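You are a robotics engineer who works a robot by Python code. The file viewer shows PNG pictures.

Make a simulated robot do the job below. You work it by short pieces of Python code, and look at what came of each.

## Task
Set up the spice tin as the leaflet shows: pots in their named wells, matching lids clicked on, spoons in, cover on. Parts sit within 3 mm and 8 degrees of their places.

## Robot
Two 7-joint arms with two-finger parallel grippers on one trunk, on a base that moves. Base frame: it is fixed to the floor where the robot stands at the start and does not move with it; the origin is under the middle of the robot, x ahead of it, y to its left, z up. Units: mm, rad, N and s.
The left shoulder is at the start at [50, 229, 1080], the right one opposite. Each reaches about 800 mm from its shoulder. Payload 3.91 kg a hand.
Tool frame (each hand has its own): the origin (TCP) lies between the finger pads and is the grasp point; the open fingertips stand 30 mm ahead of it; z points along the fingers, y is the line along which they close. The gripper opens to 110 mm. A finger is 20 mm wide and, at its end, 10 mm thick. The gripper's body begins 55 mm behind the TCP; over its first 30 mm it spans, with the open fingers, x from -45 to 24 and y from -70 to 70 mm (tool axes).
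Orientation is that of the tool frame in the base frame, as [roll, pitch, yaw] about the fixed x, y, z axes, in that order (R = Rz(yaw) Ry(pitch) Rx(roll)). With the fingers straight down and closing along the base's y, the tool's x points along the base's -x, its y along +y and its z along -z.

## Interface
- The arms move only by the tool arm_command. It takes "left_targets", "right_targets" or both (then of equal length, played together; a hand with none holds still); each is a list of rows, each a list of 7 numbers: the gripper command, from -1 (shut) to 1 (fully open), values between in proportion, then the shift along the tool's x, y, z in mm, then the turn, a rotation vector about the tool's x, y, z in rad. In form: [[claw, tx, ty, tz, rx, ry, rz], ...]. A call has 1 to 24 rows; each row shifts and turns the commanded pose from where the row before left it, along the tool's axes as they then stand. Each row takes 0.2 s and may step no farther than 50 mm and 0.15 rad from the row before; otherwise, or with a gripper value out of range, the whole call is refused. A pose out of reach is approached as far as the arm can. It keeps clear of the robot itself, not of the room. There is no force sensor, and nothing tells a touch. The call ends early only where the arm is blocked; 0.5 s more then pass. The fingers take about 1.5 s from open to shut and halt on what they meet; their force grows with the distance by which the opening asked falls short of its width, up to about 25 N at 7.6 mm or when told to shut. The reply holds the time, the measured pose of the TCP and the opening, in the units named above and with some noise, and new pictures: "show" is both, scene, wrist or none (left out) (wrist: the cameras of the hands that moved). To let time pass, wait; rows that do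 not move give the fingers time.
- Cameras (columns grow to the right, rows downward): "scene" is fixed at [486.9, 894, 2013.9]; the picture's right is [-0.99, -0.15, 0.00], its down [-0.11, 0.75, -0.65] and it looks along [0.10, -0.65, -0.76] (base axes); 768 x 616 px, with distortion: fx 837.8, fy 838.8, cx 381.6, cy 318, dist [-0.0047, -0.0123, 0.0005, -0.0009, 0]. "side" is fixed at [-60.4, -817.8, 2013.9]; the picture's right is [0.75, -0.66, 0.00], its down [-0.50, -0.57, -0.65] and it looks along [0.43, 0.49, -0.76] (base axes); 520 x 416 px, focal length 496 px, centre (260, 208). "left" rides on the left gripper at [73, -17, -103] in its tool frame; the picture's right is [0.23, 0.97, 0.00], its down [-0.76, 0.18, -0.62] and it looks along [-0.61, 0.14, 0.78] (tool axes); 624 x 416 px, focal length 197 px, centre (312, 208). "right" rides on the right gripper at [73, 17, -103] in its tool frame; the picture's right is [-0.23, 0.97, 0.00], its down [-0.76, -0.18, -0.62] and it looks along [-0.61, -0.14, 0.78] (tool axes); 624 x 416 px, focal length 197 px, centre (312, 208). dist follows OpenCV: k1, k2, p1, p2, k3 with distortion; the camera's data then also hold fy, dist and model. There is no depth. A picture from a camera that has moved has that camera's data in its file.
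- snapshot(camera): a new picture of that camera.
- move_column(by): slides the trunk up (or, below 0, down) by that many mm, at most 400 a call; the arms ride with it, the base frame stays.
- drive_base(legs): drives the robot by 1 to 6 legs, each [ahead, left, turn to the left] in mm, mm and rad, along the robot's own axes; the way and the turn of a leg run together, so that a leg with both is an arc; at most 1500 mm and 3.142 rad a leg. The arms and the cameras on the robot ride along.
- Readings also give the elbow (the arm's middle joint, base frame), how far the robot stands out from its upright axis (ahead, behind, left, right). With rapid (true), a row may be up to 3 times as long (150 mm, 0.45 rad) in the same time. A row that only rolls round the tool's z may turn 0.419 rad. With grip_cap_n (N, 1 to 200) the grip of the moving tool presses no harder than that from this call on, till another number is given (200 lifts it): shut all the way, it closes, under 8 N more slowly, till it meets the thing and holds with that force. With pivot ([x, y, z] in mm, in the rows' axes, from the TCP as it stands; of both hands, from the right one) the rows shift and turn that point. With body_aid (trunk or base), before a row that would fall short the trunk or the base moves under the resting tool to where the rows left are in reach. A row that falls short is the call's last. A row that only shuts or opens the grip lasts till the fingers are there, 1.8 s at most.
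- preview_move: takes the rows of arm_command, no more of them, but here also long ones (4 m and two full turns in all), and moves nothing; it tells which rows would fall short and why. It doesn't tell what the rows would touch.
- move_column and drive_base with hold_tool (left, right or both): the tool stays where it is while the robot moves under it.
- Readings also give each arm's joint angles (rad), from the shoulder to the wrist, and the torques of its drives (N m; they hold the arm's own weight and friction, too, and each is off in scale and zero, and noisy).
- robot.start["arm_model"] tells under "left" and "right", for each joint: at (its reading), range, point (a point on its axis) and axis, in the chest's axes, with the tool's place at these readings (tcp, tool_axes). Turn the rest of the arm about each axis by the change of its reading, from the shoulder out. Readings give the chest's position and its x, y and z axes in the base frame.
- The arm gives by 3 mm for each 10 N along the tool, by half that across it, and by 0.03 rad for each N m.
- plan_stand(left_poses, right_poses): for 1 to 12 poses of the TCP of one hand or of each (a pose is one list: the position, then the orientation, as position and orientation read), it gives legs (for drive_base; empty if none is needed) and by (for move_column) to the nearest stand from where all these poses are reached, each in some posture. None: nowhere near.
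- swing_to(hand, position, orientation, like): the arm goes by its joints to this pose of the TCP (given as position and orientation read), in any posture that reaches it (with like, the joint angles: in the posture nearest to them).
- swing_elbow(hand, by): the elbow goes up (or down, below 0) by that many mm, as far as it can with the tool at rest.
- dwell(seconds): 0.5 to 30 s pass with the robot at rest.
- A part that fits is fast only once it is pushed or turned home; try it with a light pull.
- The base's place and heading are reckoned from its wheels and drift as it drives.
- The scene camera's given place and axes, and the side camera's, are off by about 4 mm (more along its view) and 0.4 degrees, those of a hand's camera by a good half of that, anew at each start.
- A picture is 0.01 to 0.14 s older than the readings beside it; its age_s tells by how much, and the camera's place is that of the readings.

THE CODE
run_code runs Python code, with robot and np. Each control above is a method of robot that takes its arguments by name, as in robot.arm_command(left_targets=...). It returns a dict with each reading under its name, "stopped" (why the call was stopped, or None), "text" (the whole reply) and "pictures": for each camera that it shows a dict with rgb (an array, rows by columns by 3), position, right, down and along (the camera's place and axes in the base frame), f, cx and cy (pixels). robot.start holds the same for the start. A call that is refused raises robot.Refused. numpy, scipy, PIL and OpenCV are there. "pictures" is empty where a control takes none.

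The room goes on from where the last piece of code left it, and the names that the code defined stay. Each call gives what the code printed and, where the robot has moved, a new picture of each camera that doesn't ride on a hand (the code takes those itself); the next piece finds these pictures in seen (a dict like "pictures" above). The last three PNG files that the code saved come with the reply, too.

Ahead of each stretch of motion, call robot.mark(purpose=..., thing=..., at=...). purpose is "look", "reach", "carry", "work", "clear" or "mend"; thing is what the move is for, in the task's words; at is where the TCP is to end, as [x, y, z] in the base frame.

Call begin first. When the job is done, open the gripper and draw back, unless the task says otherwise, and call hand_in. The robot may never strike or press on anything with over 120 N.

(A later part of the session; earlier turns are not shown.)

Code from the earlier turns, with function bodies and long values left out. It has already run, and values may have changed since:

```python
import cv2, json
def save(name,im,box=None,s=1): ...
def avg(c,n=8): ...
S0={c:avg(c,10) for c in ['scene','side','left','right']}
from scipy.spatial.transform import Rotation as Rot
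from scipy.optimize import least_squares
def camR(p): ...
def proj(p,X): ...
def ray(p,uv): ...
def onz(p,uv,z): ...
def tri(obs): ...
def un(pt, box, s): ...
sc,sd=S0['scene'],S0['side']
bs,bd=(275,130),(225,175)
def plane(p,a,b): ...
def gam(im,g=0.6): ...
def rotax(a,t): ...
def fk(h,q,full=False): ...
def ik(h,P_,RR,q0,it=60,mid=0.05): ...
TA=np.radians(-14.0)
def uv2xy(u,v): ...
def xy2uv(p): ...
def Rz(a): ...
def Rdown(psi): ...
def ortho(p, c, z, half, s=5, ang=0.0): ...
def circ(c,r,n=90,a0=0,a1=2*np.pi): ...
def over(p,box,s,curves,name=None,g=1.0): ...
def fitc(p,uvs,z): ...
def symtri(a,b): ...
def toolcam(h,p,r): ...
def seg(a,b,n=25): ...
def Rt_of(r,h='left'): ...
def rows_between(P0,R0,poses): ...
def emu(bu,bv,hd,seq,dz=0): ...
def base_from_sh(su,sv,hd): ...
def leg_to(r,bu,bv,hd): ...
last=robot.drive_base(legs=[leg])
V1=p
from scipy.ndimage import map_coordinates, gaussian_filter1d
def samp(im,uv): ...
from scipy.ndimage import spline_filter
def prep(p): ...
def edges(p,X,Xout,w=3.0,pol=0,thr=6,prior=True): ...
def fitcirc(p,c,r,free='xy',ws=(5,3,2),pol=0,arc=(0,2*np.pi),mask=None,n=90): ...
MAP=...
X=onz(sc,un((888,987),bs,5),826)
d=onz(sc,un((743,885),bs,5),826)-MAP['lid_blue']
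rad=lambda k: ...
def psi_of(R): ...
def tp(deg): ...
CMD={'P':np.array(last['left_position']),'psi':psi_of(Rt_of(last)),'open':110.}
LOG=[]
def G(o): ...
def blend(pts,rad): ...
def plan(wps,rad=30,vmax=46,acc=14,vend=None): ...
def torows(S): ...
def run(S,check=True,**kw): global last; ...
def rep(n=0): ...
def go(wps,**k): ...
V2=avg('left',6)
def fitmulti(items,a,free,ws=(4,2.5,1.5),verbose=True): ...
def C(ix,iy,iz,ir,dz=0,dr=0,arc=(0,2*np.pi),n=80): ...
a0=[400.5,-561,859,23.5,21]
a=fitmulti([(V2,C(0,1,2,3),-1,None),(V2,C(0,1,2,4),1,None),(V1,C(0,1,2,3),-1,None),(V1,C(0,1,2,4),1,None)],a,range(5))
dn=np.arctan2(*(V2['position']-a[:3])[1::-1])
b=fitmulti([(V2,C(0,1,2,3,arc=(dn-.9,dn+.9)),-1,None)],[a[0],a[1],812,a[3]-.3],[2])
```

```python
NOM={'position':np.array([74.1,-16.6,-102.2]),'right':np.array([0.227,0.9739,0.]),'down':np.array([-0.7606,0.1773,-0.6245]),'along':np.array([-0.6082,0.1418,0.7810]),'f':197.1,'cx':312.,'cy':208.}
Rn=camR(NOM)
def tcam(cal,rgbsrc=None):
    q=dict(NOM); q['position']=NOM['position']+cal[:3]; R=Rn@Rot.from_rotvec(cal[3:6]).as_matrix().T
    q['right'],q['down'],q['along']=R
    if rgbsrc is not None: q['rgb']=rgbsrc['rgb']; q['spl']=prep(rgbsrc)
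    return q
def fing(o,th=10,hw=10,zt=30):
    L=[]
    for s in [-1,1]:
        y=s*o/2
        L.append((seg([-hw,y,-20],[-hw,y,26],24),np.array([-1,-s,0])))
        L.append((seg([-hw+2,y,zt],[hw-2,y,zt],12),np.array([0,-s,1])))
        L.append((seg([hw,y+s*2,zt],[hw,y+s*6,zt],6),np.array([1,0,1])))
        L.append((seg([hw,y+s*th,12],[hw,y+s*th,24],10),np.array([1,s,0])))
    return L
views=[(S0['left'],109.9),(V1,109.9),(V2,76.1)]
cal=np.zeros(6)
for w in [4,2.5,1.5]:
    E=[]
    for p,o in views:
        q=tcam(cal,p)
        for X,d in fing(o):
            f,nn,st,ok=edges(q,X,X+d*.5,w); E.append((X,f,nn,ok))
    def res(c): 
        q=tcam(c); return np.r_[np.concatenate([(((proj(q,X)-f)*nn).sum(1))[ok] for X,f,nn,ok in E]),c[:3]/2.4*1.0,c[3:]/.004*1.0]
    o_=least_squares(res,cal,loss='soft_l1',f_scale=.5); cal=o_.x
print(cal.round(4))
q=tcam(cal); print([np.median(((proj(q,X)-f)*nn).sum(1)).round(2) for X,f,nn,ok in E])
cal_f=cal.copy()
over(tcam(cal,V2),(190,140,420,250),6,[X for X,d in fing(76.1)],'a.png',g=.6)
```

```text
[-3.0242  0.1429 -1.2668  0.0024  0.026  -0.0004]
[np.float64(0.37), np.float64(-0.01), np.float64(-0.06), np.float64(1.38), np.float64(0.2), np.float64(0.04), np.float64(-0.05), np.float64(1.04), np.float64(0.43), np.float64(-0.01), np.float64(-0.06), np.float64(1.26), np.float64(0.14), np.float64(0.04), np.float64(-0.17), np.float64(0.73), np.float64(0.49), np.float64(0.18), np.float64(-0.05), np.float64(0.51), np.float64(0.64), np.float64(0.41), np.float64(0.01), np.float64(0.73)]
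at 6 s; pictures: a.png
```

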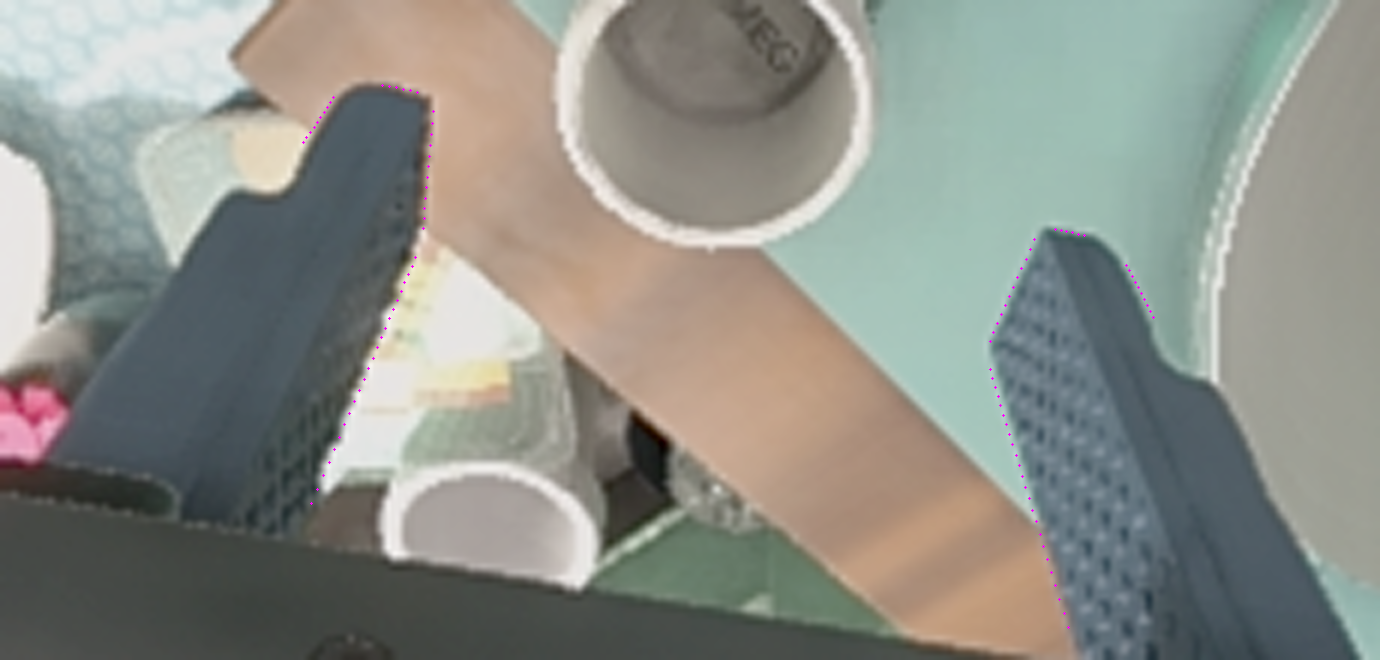

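```python
def tcp_from(p):
    R=camR(p).T@Rn; return p['position']-R@NOM['position'],R
def look(n=4):
    p=avg('left',n); P_,R_=tcp_from(p)
    p['tcp_cam']=P_; p['R_cam']=R_; p['tcp_read']=np.array(last['left_position']); p['R_read']=Rt_of(last); p['cmd']=CMD['P'].copy(); p['psi']=CMD['psi']; p['open']=last['left_opening']
    print('cam-cmd',(P_-CMD['P']).round(1),(Rot.from_matrix(R_@Rdown(CMD['psi']).T).as_rotvec()*1000).round(1)); VIEWS.append(p)
    return p
VIEWS=[]
print(tcp_from(V2)[0]-CMD['P'])
go([[402,-562,868,tp(-55),70]])
V3=look()
a3=fitmulti([(V3,C(0,1,2,3),-1,None),(V3,C(0,1,2,4),1,None)],a,[0,1,2],ws=(6,3,1.5))
a=fitmulti([(V,C(0,1,2,3),-1,None) for V in (V2,V3)]+[(V,C(0,1,2,4),1,None) for V in (V2,V3)],a3,range(5))
over(V3,(190,90,420,250),6,[circ(a[:3],a[3]),circ(a[:3],a[4])],'a.png')
```

```text
[ 0.0930916  -1.95352127  0.16979707]
t=7.0 rows=4 cmd=[ 402. -562.  868.] err=[-1.1 -0.8 13.7] rot=[  6. -30.   5.] open=70.3 elbow=[ 520. -294. 1089.] chest=[150.0, -118.4, 1080.5]
   q=[1.604, -0.058, -1.663, 1.082, -1.518, 1.524, -2.279] tau=[3.27, -0.21, -0.67, 0.2, 0.21, -1.12, 0.11]
cam-cmd [ 0.5 -0.6 13.5] [  8.1 -26.7   6. ]
[ 403.46 -565.2   848.15   24.63   21.25] med 0.41 n 17
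[ 402.95 -565.4   848.64   25.     21.51] med 0.19 n 170
at 7 s; pictures: scene, side, a.png
```

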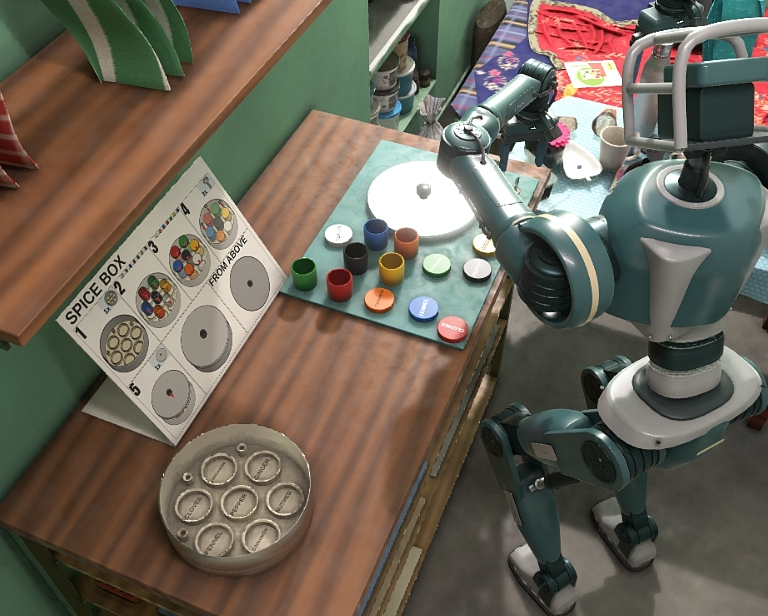

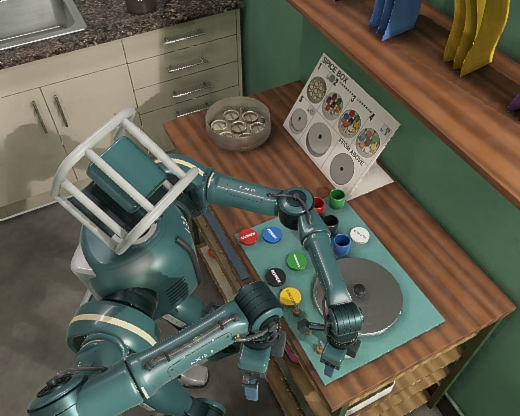

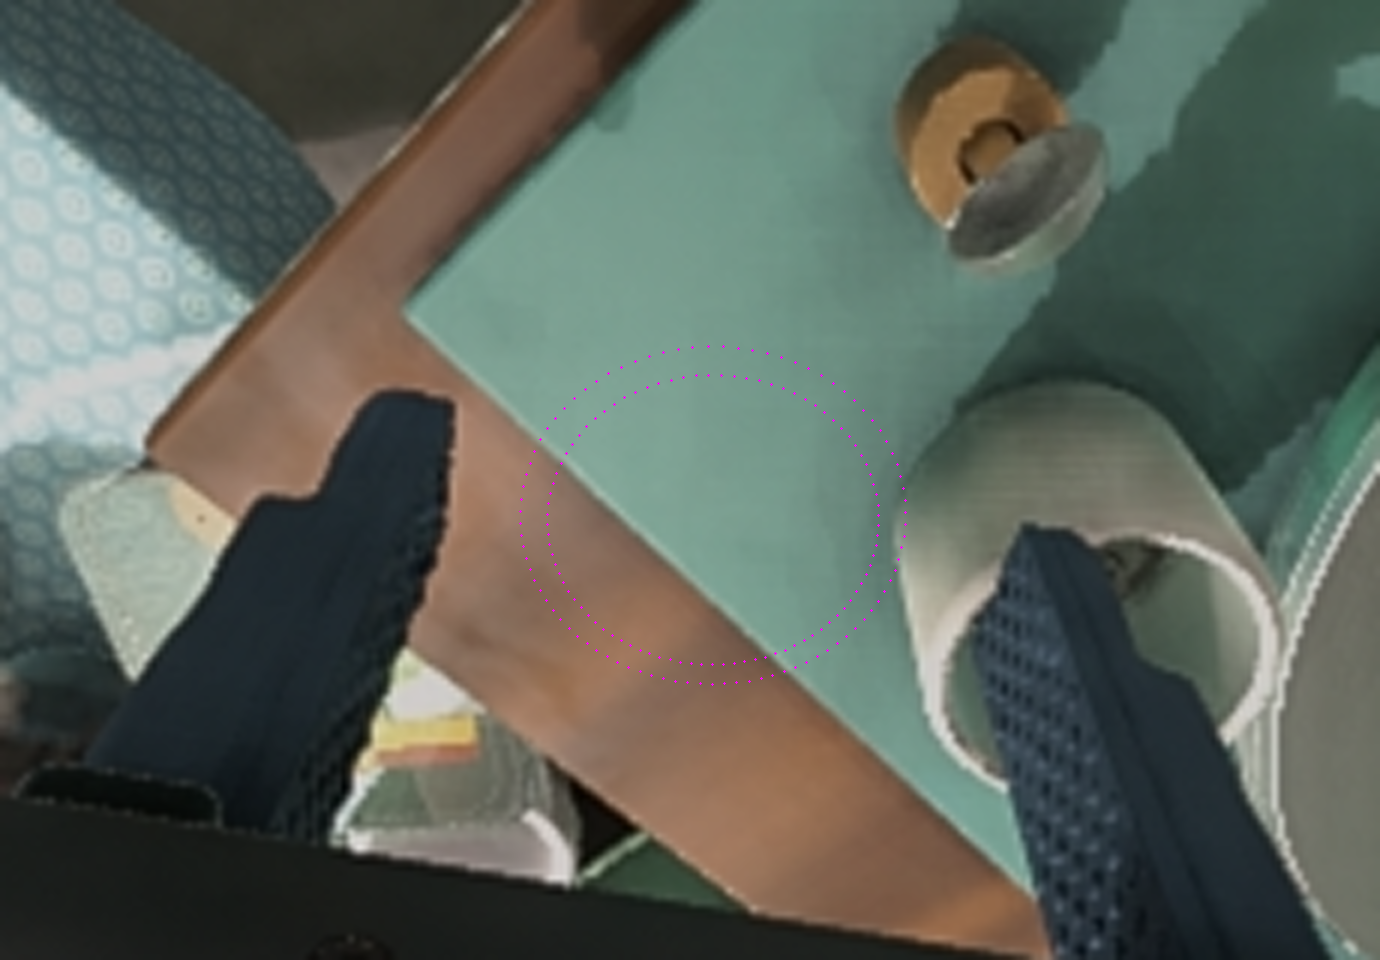

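```python
c=onz(V3,un((1105,672),(190,90),6),852); print(c)
def notfinger(f): return ~((f[:,0]>349)&(f[:,0]<392)&(f[:,1]>176)&(f[:,0]-(f[:,1]-176)*0.72<376))
aw=fitmulti([(V3,C(0,1,2,3),-1,notfinger),(V3,C(0,1,2,4),1,notfinger)],[c[0],c[1],852,24.4,21.1],[0,1],ws=(6,3,1.5))
over(V3,(290,90,450,250),6,[circ(aw[:3],aw[3]),circ(aw[:3],aw[4])],'b.png')
robot.mark(purpose='mend',thing='white NUTMEG pot',at=[float(aw[0]),float(aw[1]),912])
go([[402,-562,905,tp(-55),70],[aw[0],aw[1]+1,912,tp(-55),70]],rad=8)
V4=look()
aw=fitmulti([(V4,C(0,1,2,3),-1,None),(V4,C(0,1,2,4),1,None)],aw,[0,1,3,4],ws=(6,3,1.5))
over(V4,(150,0,490,250),4,[circ(aw[:3],aw[3]),circ(aw[:3],aw[4])],'a.png')
```

```text
[ 460.27008372 -552.07934198  852.        ]
[ 460.96 -552.62  852.     24.4    21.1 ] med 0.34 n 58
t=8.4 rows=5 cmd=[ 461.  -551.6  912. ] err=[-0.2 -0.4  1.4] rot=[-2.  1.  1.] open=70.2 elbow=[ 556. -267. 1103.] chest=[151.1, -121.1, 1080.9]
   q=[1.648, 0.082, -1.623, 1.115, -1.48, 1.564, -2.389] tau=[15.9, 0.35, 5.26, -0.01, -0.12, 0.07, 0.17]
cam-cmd [-0.8 -0.4  0.8] [0.3 2.  0.3]
[ 458.81 -551.49  852.     24.46   21.05] med 0.16 n 155
at 8 s; pictures: scene, side, b.png, a.png
```

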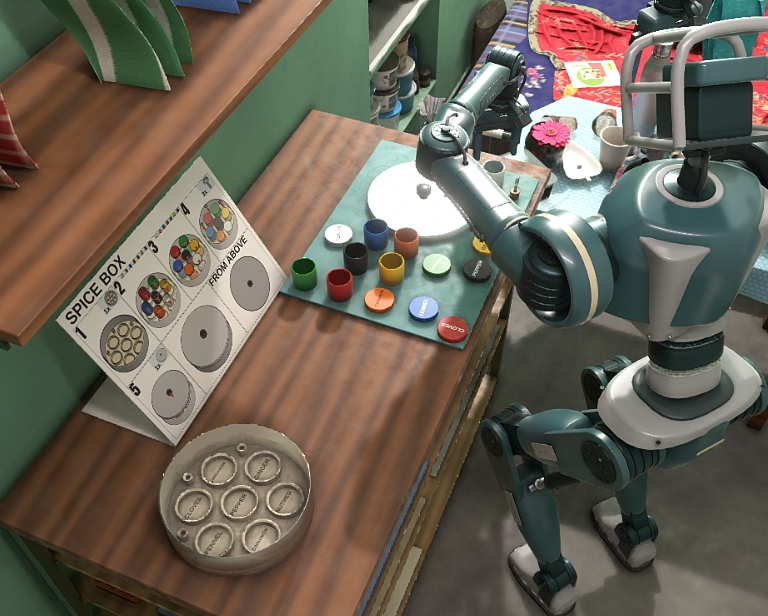

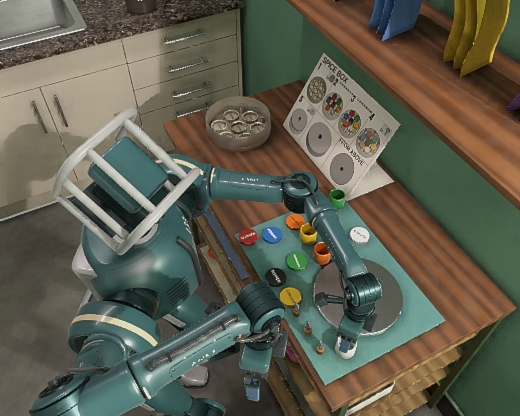

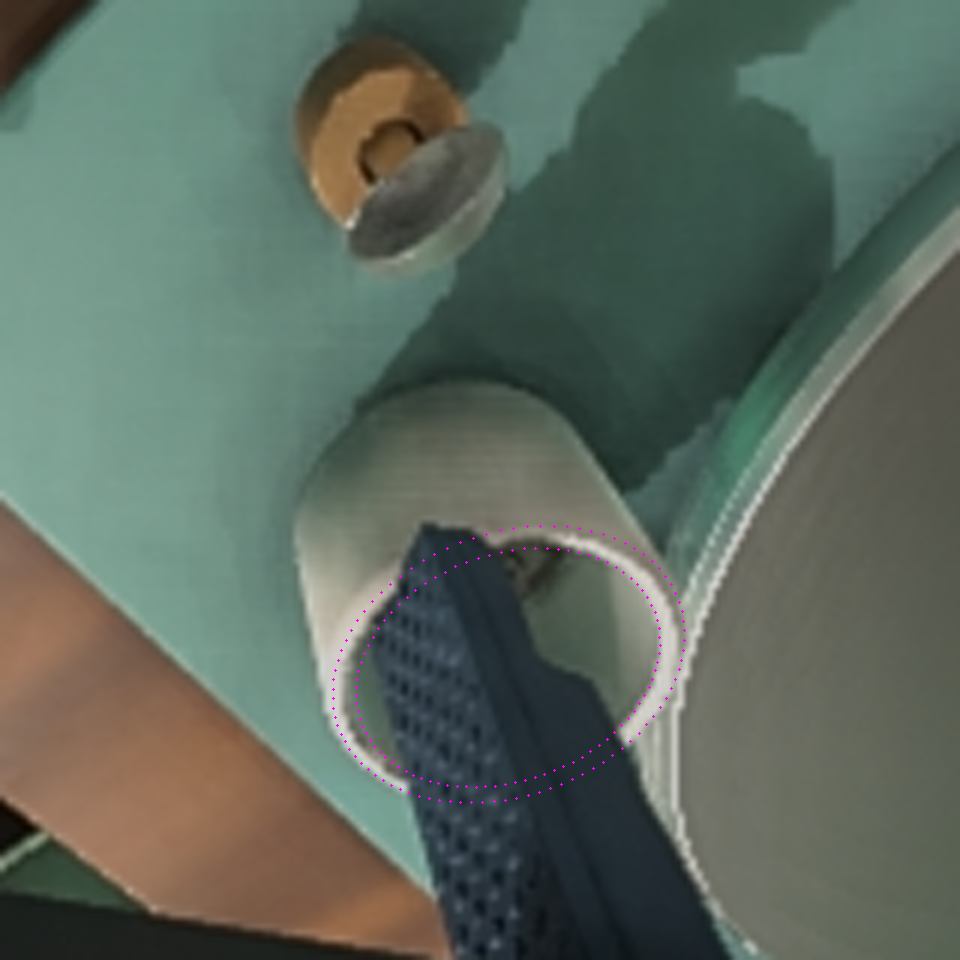

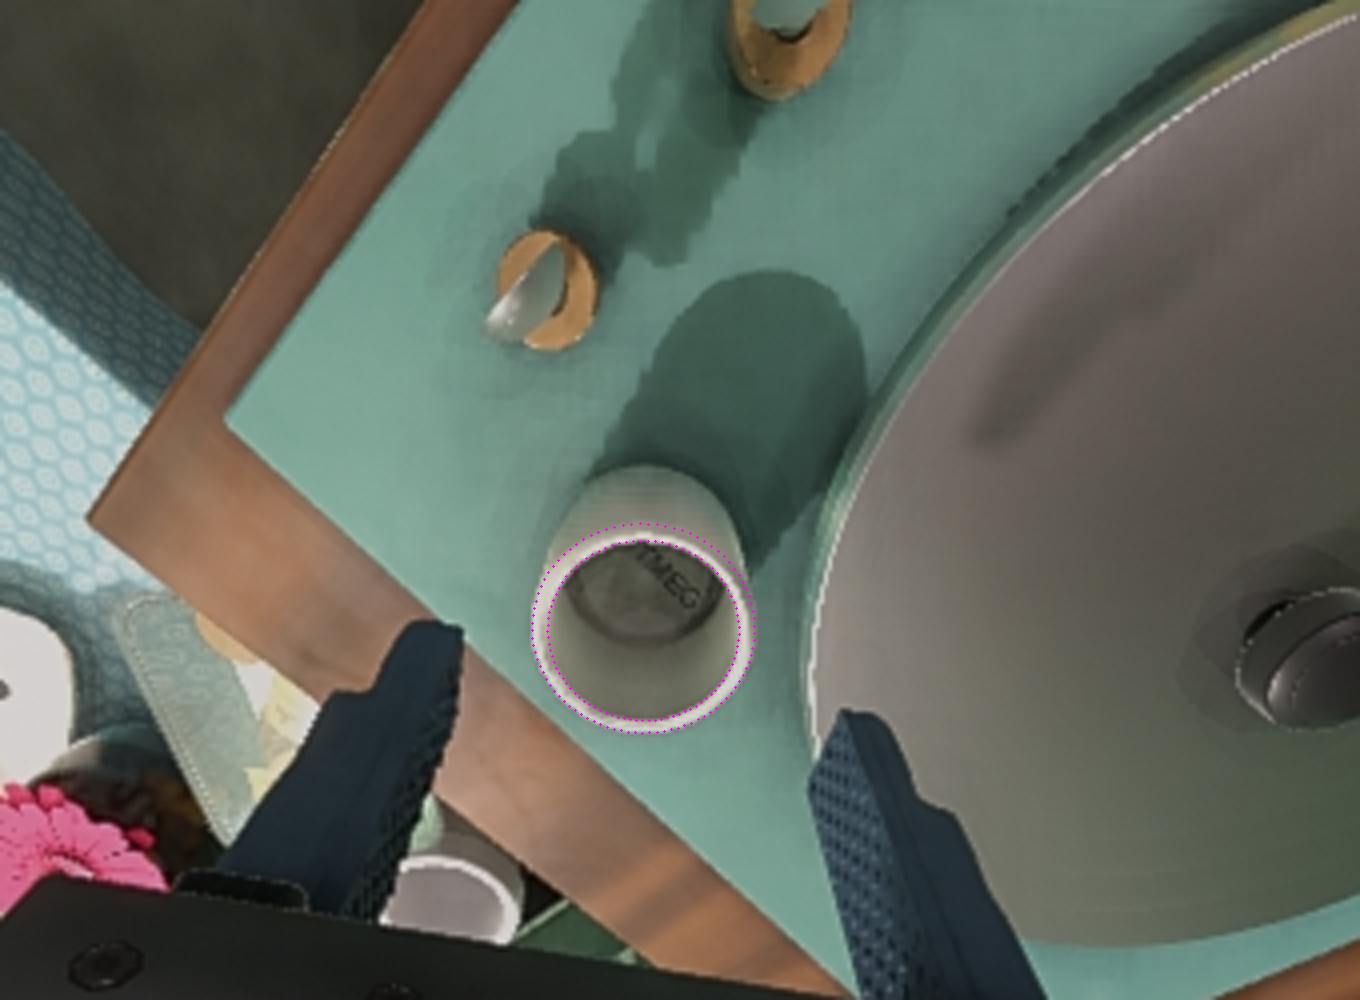

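```python
def rim_items(V,mask=None): return [(V,C(0,1,2,3),-1,mask),(V,C(0,1,2,4),1,mask)]
robot.mark(purpose='reach',thing='white NUTMEG pot',at=[458.8,-551.5,864])
go([[459.2,-551.0,864,tp(-55),66]])
V5=look()
a5=fitmulti(rim_items(V5),aw,[0,1,2],ws=(6,3,1.5))
aw2=fitmulti(rim_items(V4)+rim_items(V5),a5,range(5))
over(V5,(190,90,420,250),6,[circ(aw2[:3],aw2[3]),circ(aw2[:3],aw2[4])],'a.png')
def grip(o,n=1,**kw):
    return run([np.r_[CMD['P'],CMD['psi'],o]]*n,check=False,**kw)
if np.linalg.norm(a5[:2]-aw[:2])<3 and abs(last['left_position'][2]-864)<2.5:
    grip(0)
    V6=look()
    a6=fitmulti(rim_items(V6),aw2,[0,1,2],ws=(6,3,1.5))
    over(V6,(190,90,420,250),6,[circ(a6[:3],a6[3]),circ(a6[:3],a6[4])],'b.png')
```

```text
t=9.7 rows=4 cmd=[ 459.2 -551.   864. ] err=[0.1 0.1 0.9] rot=[ 1. -0.  1.] open=66.1 elbow=[ 553. -269. 1078.] chest=[151.1, -121.1, 1080.9]
   q=[1.571, 0.082, -1.663, 1.122, -1.529, 1.489, -2.381] tau=[15.38, 0.17, 5.04, 0.69, -0.13, -0.04, 0.22]
cam-cmd [ 0.  -0.4  0.8] [ 3.3  1.2 -0.2]
[ 458.63 -552.06  852.67   24.46   21.05] med 0.16 n 148
[ 457.69 -550.27  855.65   23.87   20.53] med 0.26 n 306
t=10.8 rows=1 cmd=[ 459.2 -551.   864. ] err=[0.1 0.1 0.7] rot=[ 1. -0.  1.] open=48.0 elbow=[ 553. -269. 1078.] chest=[151.1, -121.1, 1080.9]
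   q=[1.571, 0.082, -1.663, 1.124, -1.529, 1.487, -2.381] tau=[15.75, 0.13, 5.28, 0.39, -0.05, 0.05, 0.17]
cam-cmd [-0.1 -0.4  0.7] [ 3.3  1.  -0.1]
[ 458.55 -550.2   855.5    23.87   20.53] med 0.15 n 149
at 11 s; pictures: scene, side, a.png, b.png
```

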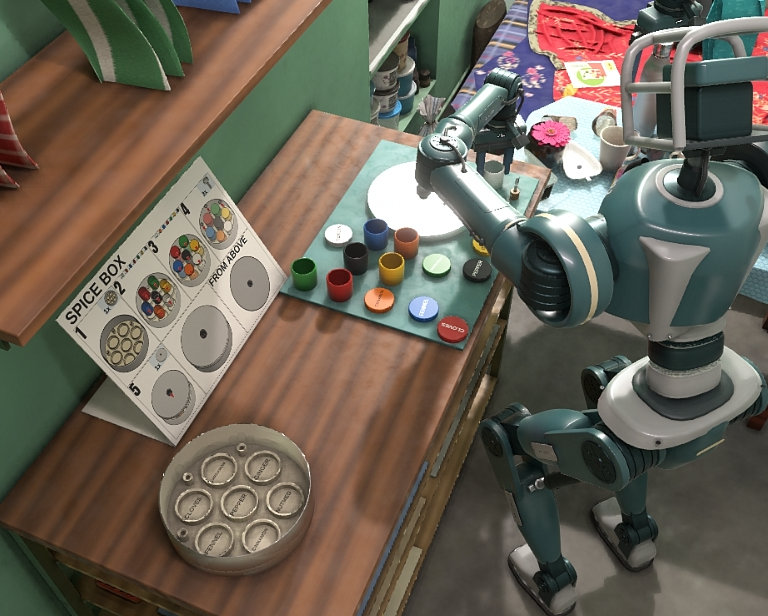

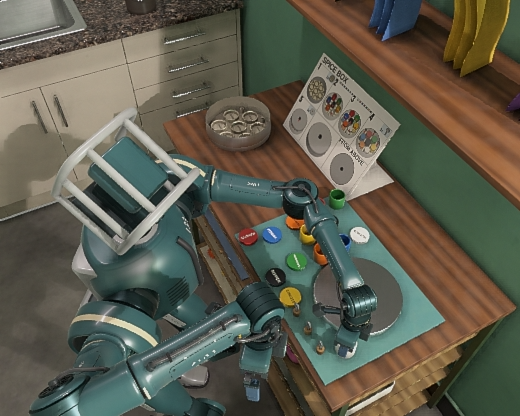

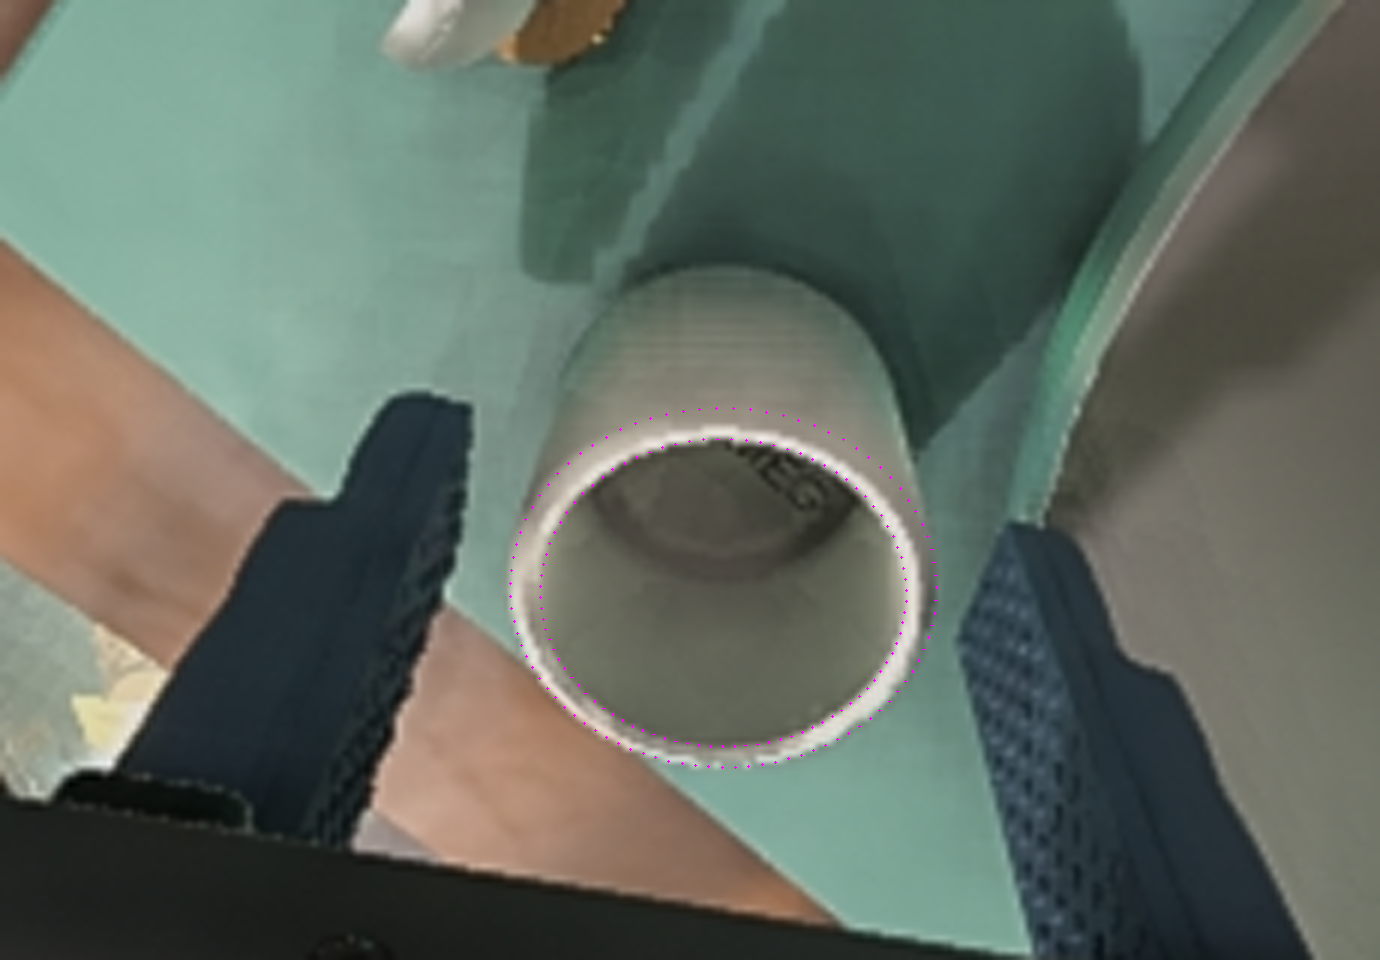

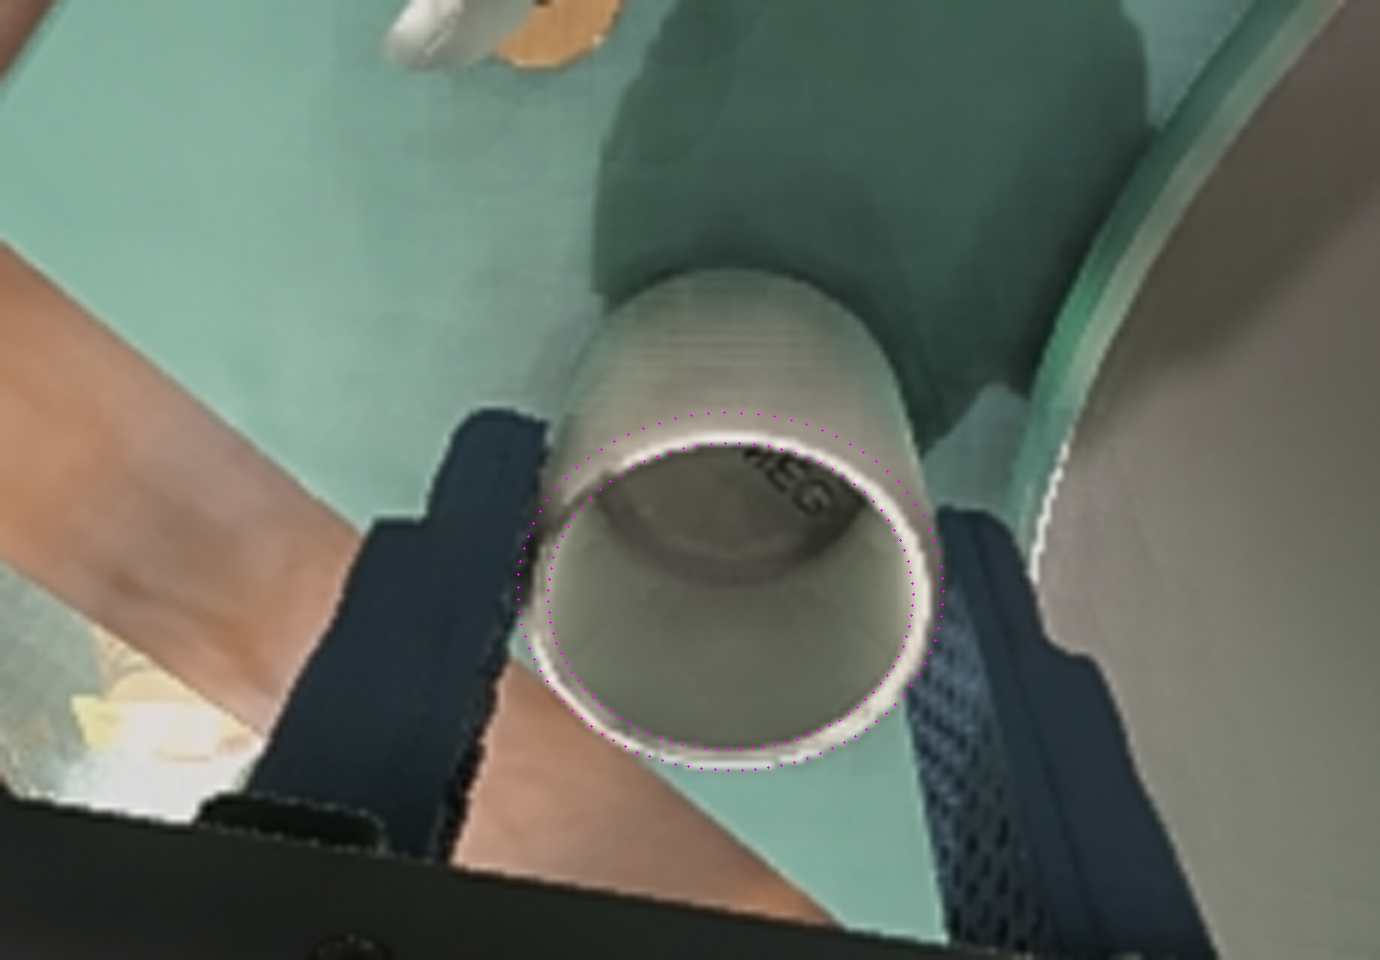

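```python
robot.mark(purpose='carry',thing='white NUTMEG pot',at=[733,274,868])
go([[459.2,-551,915,tp(-55),0],[505,-480,950,tp(-45),0]],rad=25)
V7=look()
def resync(): 
    CMD['P']=np.array(last['left_position']); CMD['psi']=CMD['psi']+((psi_of(Rt_of(last))-CMD['psi']+np.pi)%(2*np.pi)-np.pi)
leg=leg_to(last,175,50,-38); print(leg)
last=robot.drive_base(legs=[leg]); print(last['text']); print(xy2uv(last['robot x, y, heading'][:2]))
resync()
V8=look()
save('a.png',V8['rgb'],None,2)
```

```text
t=12.4 rows=6 cmd=[ 505. -480.  950.] err=[-2.4 -0.9  0.2] rot=[ 4. -1.  3.] open=48.0 elbow=[ 615. -202. 1129.] chest=[151.1, -121.2, 1081.3]
   q=[1.731, 0.363, -1.613, 1.452, -1.424, 1.607, -2.157] tau=[15.45, 0.02, 6.12, 0.12, 0.04, 0.12, 0.17]
cam-cmd [-1.3 -1.  -0.2] [ 5.  -1.3  3.1]
[-80.22111692783321, 103.57560126067582, 0.01842878896294864]
clock: 14.3
left_position: [542.2, -347.6, 950.3]
left_orientation: [3.142, -0.002, 2.13]
left_opening: 48.0
left_joint angles: [1.73, 0.367, -1.613, 1.456, -1.426, 1.606, -2.157]
left_joint torques: [14.77, 0.55, 5.81, 0.15, -0.13, -0.03, 0.23]
left_elbow: [646.3, -67.8, 1126.4]
right_position: [222.5, -409.4, 1149.4]
right_orientation: [-3.141, 0.001, 2.234]
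right_opening: 109.8
right_joint angles: [-0.255, 2.424, 0.766, 1.862, 2.456, -1.609, 0.763]
right_joint torques: [4.77, 3.41, 4.76, -4.48, 0.01, -0.01, 0.04]
right_elbow: [-72.3, -354.2, 1313.0]
trunk travel left (down, up): [-301.0, 202.0]
robot x, y, heading: [185.0, 7.5, -0.903]
stands out: [546.0, 295.0, 382.0, 496.0]
chest position: [182.9, 5.0, 1081.0]
chest axes: [[0.6168, -0.7871, 0.0], [0.7871, 0.6168, -0.0001], [0.0001, 0.0, 1.0]]
[177.69029514  52.03276863]
cam-cmd [ 0.7  0.  -0.4] [ 3.1 -0.3  0.2]
at 14 s; pictures: scene, side, a.png
```

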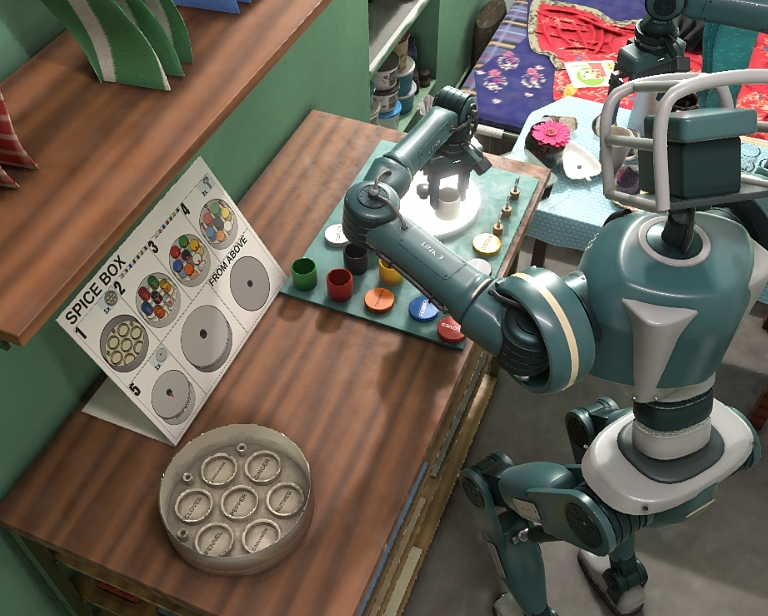

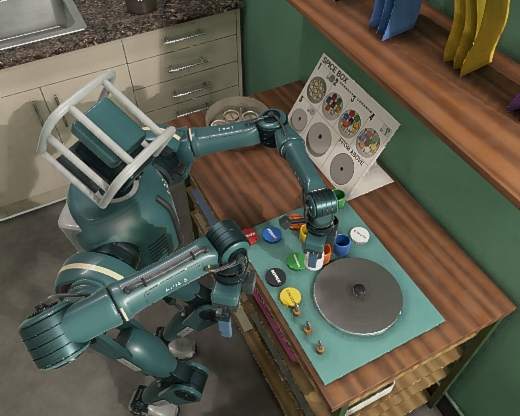

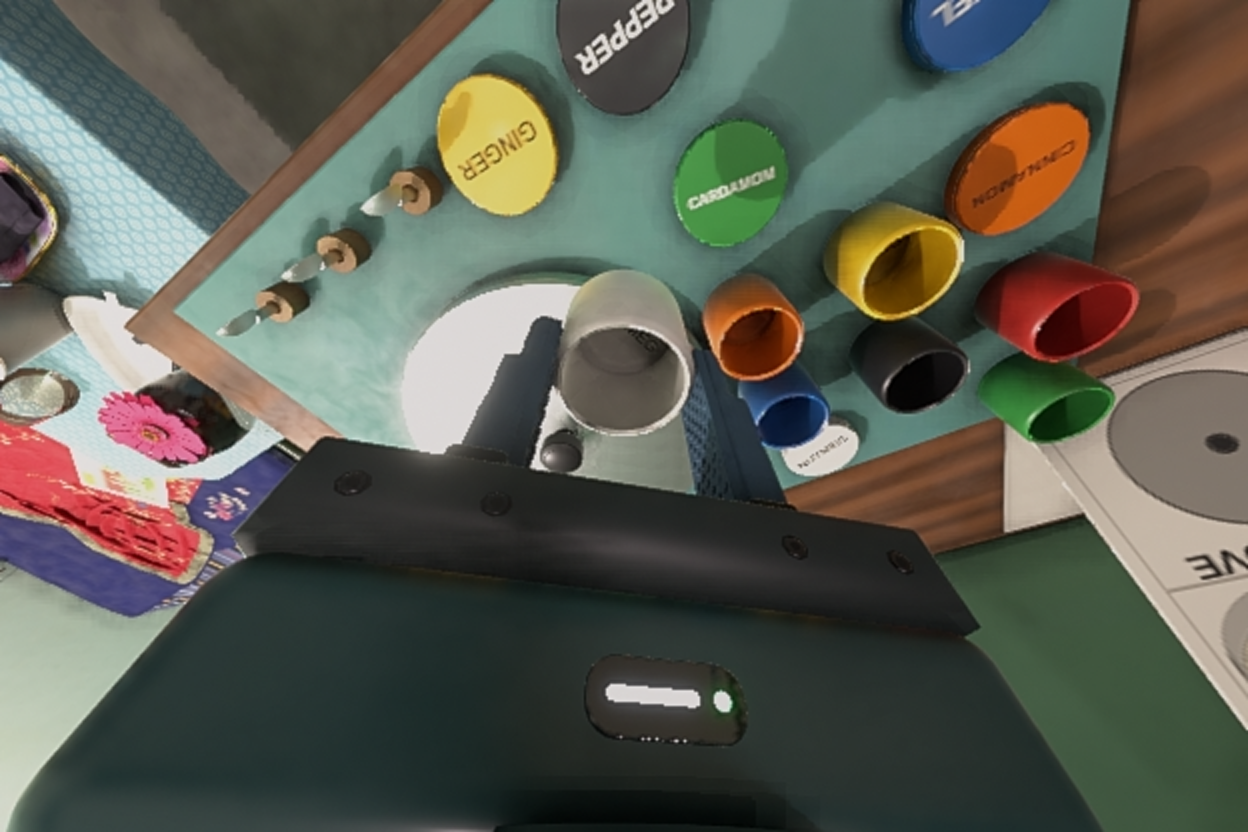

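```python
robot.mark(purpose='carry',thing='white NUTMEG pot',at=[733,274,868])
go([[760,-60,955,tp(-10),0],[733,274,938,tp(26.5),0]],rad=200)
V9=look(6)
save('a.png',V9['rgb'],(130,0,510,260),4)
```

```text
t=18.3 rows=18 cmd=[733. 274. 938.] err=[0.6 1.5 1. ] rot=[ 3. -0. -4.] open=48.0 elbow=[ 469.  407. 1088.] chest=[183.0, 5.4, 1080.6]
   q=[1.55, 2.304, -1.407, 1.93, -1.508, 1.707, -2.388] tau=[-3.5, -0.14, 5.94, 0.75, -0.12, 0.04, 0.21]
cam-cmd [0.7 1.6 1.2] [ 0.9  3.  -1.6]
at 18 s; pictures: scene, side, a.png
```

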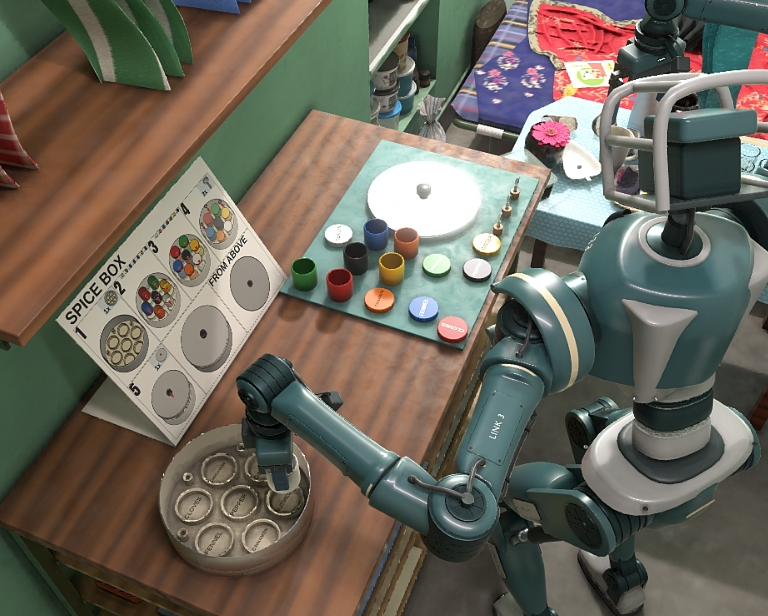

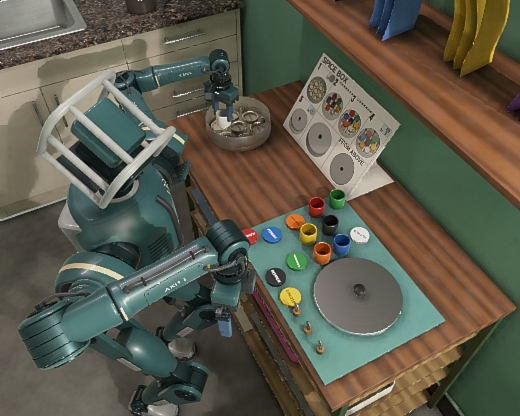

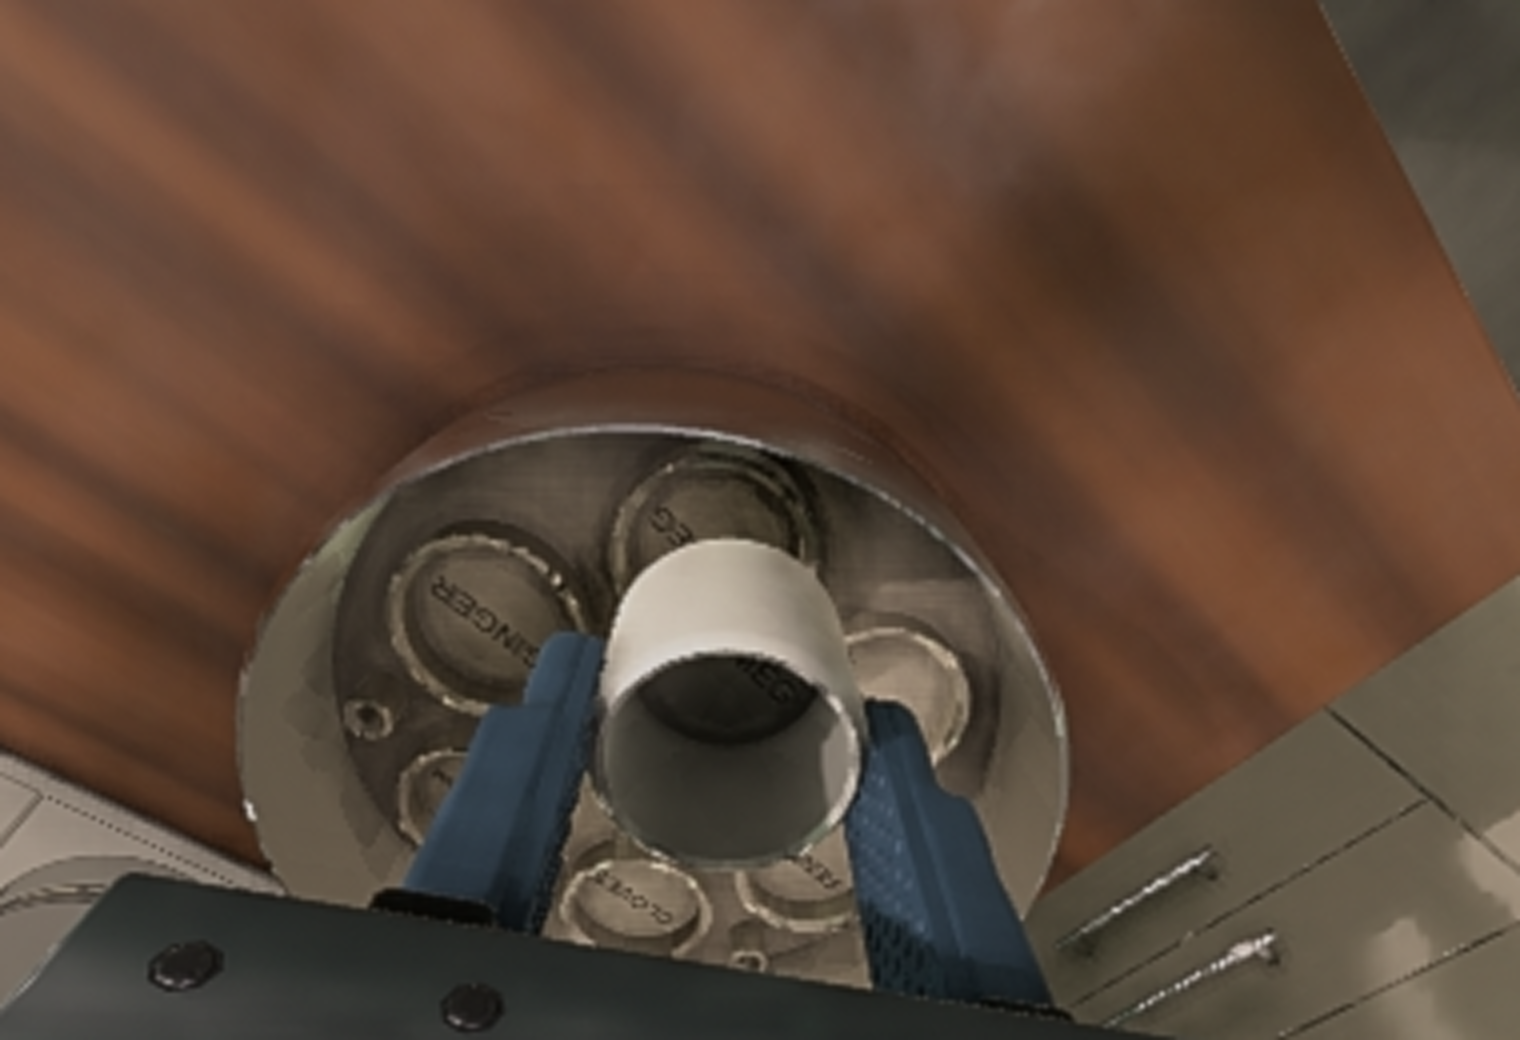

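```python
def hull_mask(m,uv):
    cv2.fillConvexPoly(m,cv2.convexHull(np.round(uv).astype(np.int32)),1)
def box(x0,x1,y0,y1,z0,z1): return np.array([[x,y,z] for x in (x0,x1) for y in (y0,y1) for z in (z0,z1)],float)
def occ(p,held=None,extra=(),dil=3):
    m=np.zeros((416,624),np.uint8); o=p['open']/2
    cv2.fillPoly(m,[np.array([(0,416),(0,390),(100,275),(104,250),(162,216),(456,260),(492,316),(560,416)],np.int32)],1)
    for s in (-1,1):
        hull_mask(m,proj(NOM,box(-11,11,s*o,s*(o+10),-40,32))); hull_mask(m,proj(NOM,box(-11,12,s*o,s*(o+19),-40,8)))
    if held is not None:
        r_,z0,z1=held; hull_mask(m,proj(NOM,np.vstack([circ([0,0,z0],r_,30),circ([0,0,z1],r_,30)])))
    for X in extra: hull_mask(m,proj(p,X))
    m=cv2.dilate(m,np.ones((2*dil+1,2*dil+1),np.uint8))
    return lambda f: m[np.clip(f[:,1].round().astype(int),0,415),np.clip(f[:,0].round().astype(int),0,623)]==0
_edges=edges
def edges(p,X,Xout,w=3.0,pol=0,thr=6,prior=True):
    if not isinstance(pol,tuple): return _edges(p,X,Xout,w,pol,thr,prior)
    sg,sig=pol  # ridge: sign, width in px
    im=prep(p); uv=proj(p,X); t=np.gradient(uv,axis=0); n=np.stack([t[:,1],-t[:,0]],1); n/=np.linalg.norm(n,axis=1,keepdims=True)+1e-12
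    s=np.arange(-w-3*sig,w+3*sig+.01,.125); pr=samp(im,uv[:,None]+n[:,None]*s[None,:,None]).mean(2)
    m=-sg*(gaussian_filter1d(pr,sig*8*1.3,axis=1)-gaussian_filter1d(pr,sig*8*.8,axis=1))*2
    mm=m*np.exp(-.5*(s/w)**2); loc=np.zeros_like(m,bool); loc[:,1:-1]=(m[:,1:-1]>=m[:,:-2])&(m[:,1:-1]>m[:,2:])
    mm=np.where(loc&(np.abs(s)<=w),mm,0); i=mm.argmax(1); st=m[np.arange(len(i)),i]*(mm.max(1)>0); f=uv+n*s[i][:,None]; H,W=im.shape[:2]
    return f,n,st,(st>2.5)&(f[:,0]>2)&(f[:,0]<W-3)&(f[:,1]>2)&(f[:,1]<H-3)
WA={'blue':90,'red':30,'green':-30,'yellow':-90,'white':-150,'orange':150,'black':None}
SA={'s1':-60,'s2':0,'s3':60}
# tin params: cx,cy,ang,z_well,pitch,r_ring,z_rim,r_rim,r_sockpos,z_sock,r_sock
def well(t,k):
    if WA[k] is None: return np.array([t[0],t[1],t[3]])
    a=t[2]+np.radians(WA[k]); return np.array([t[0]+t[4]*np.cos(a),t[1]+t[4]*np.sin(a),t[3]])
def sock(t,k):
    a=t[2]+np.radians(SA[k]); return np.array([t[0]+t[8]*np.cos(a),t[1]+t[8]*np.sin(a),t[9]])
def ring(cf,ir,n=70): return lambda t:(circ(cf(t),t[ir],n),circ(cf(t),t[ir]+1,n))
def inside_rim(p,t,mask):
    m=np.zeros((416,624),np.uint8); uv=proj(p,circ([t[0],t[1],t[6]],t[7]-2.5,90)); cv2.fillPoly(m,[np.round(uv).astype(np.int32)],1)
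    return lambda f: mask(f)&(m[np.clip(f[:,1].round().astype(int),0,415),np.clip(f[:,0].round().astype(int),0,623)]==1)
def tin_items(p,t,mask,wells=WA):
    mi=inside_rim(p,t,mask)
    it=[(p,ring(lambda t,k=k:well(t,k),5),(1,1.2),mi) for k in wells]
    it+=[(p,ring(lambda t,k=k:sock(t,k),10,24),(1,1.0),mi) for k in SA]
    it+=[(p,ring(lambda t:np.array([t[0],t[1],t[6]]),7,240),(1,.7),mask)]
    return it
def tin_curves(t): return [circ(well(t,k),t[5],50) for k in WA]+[circ(sock(t,k),t[10],12) for k in SA]+[circ([t[0],t[1],t[6]],t[7],150)]
TIN=np.array([803,289,TA-np.radians(3.5),816,72,27.5,862,116,97,822,6.])
over(V9,(170,80,420,260),6,tin_curves(TIN),'a.png',g=.7)
```

```text
at 18 s; pictures: a.png
```

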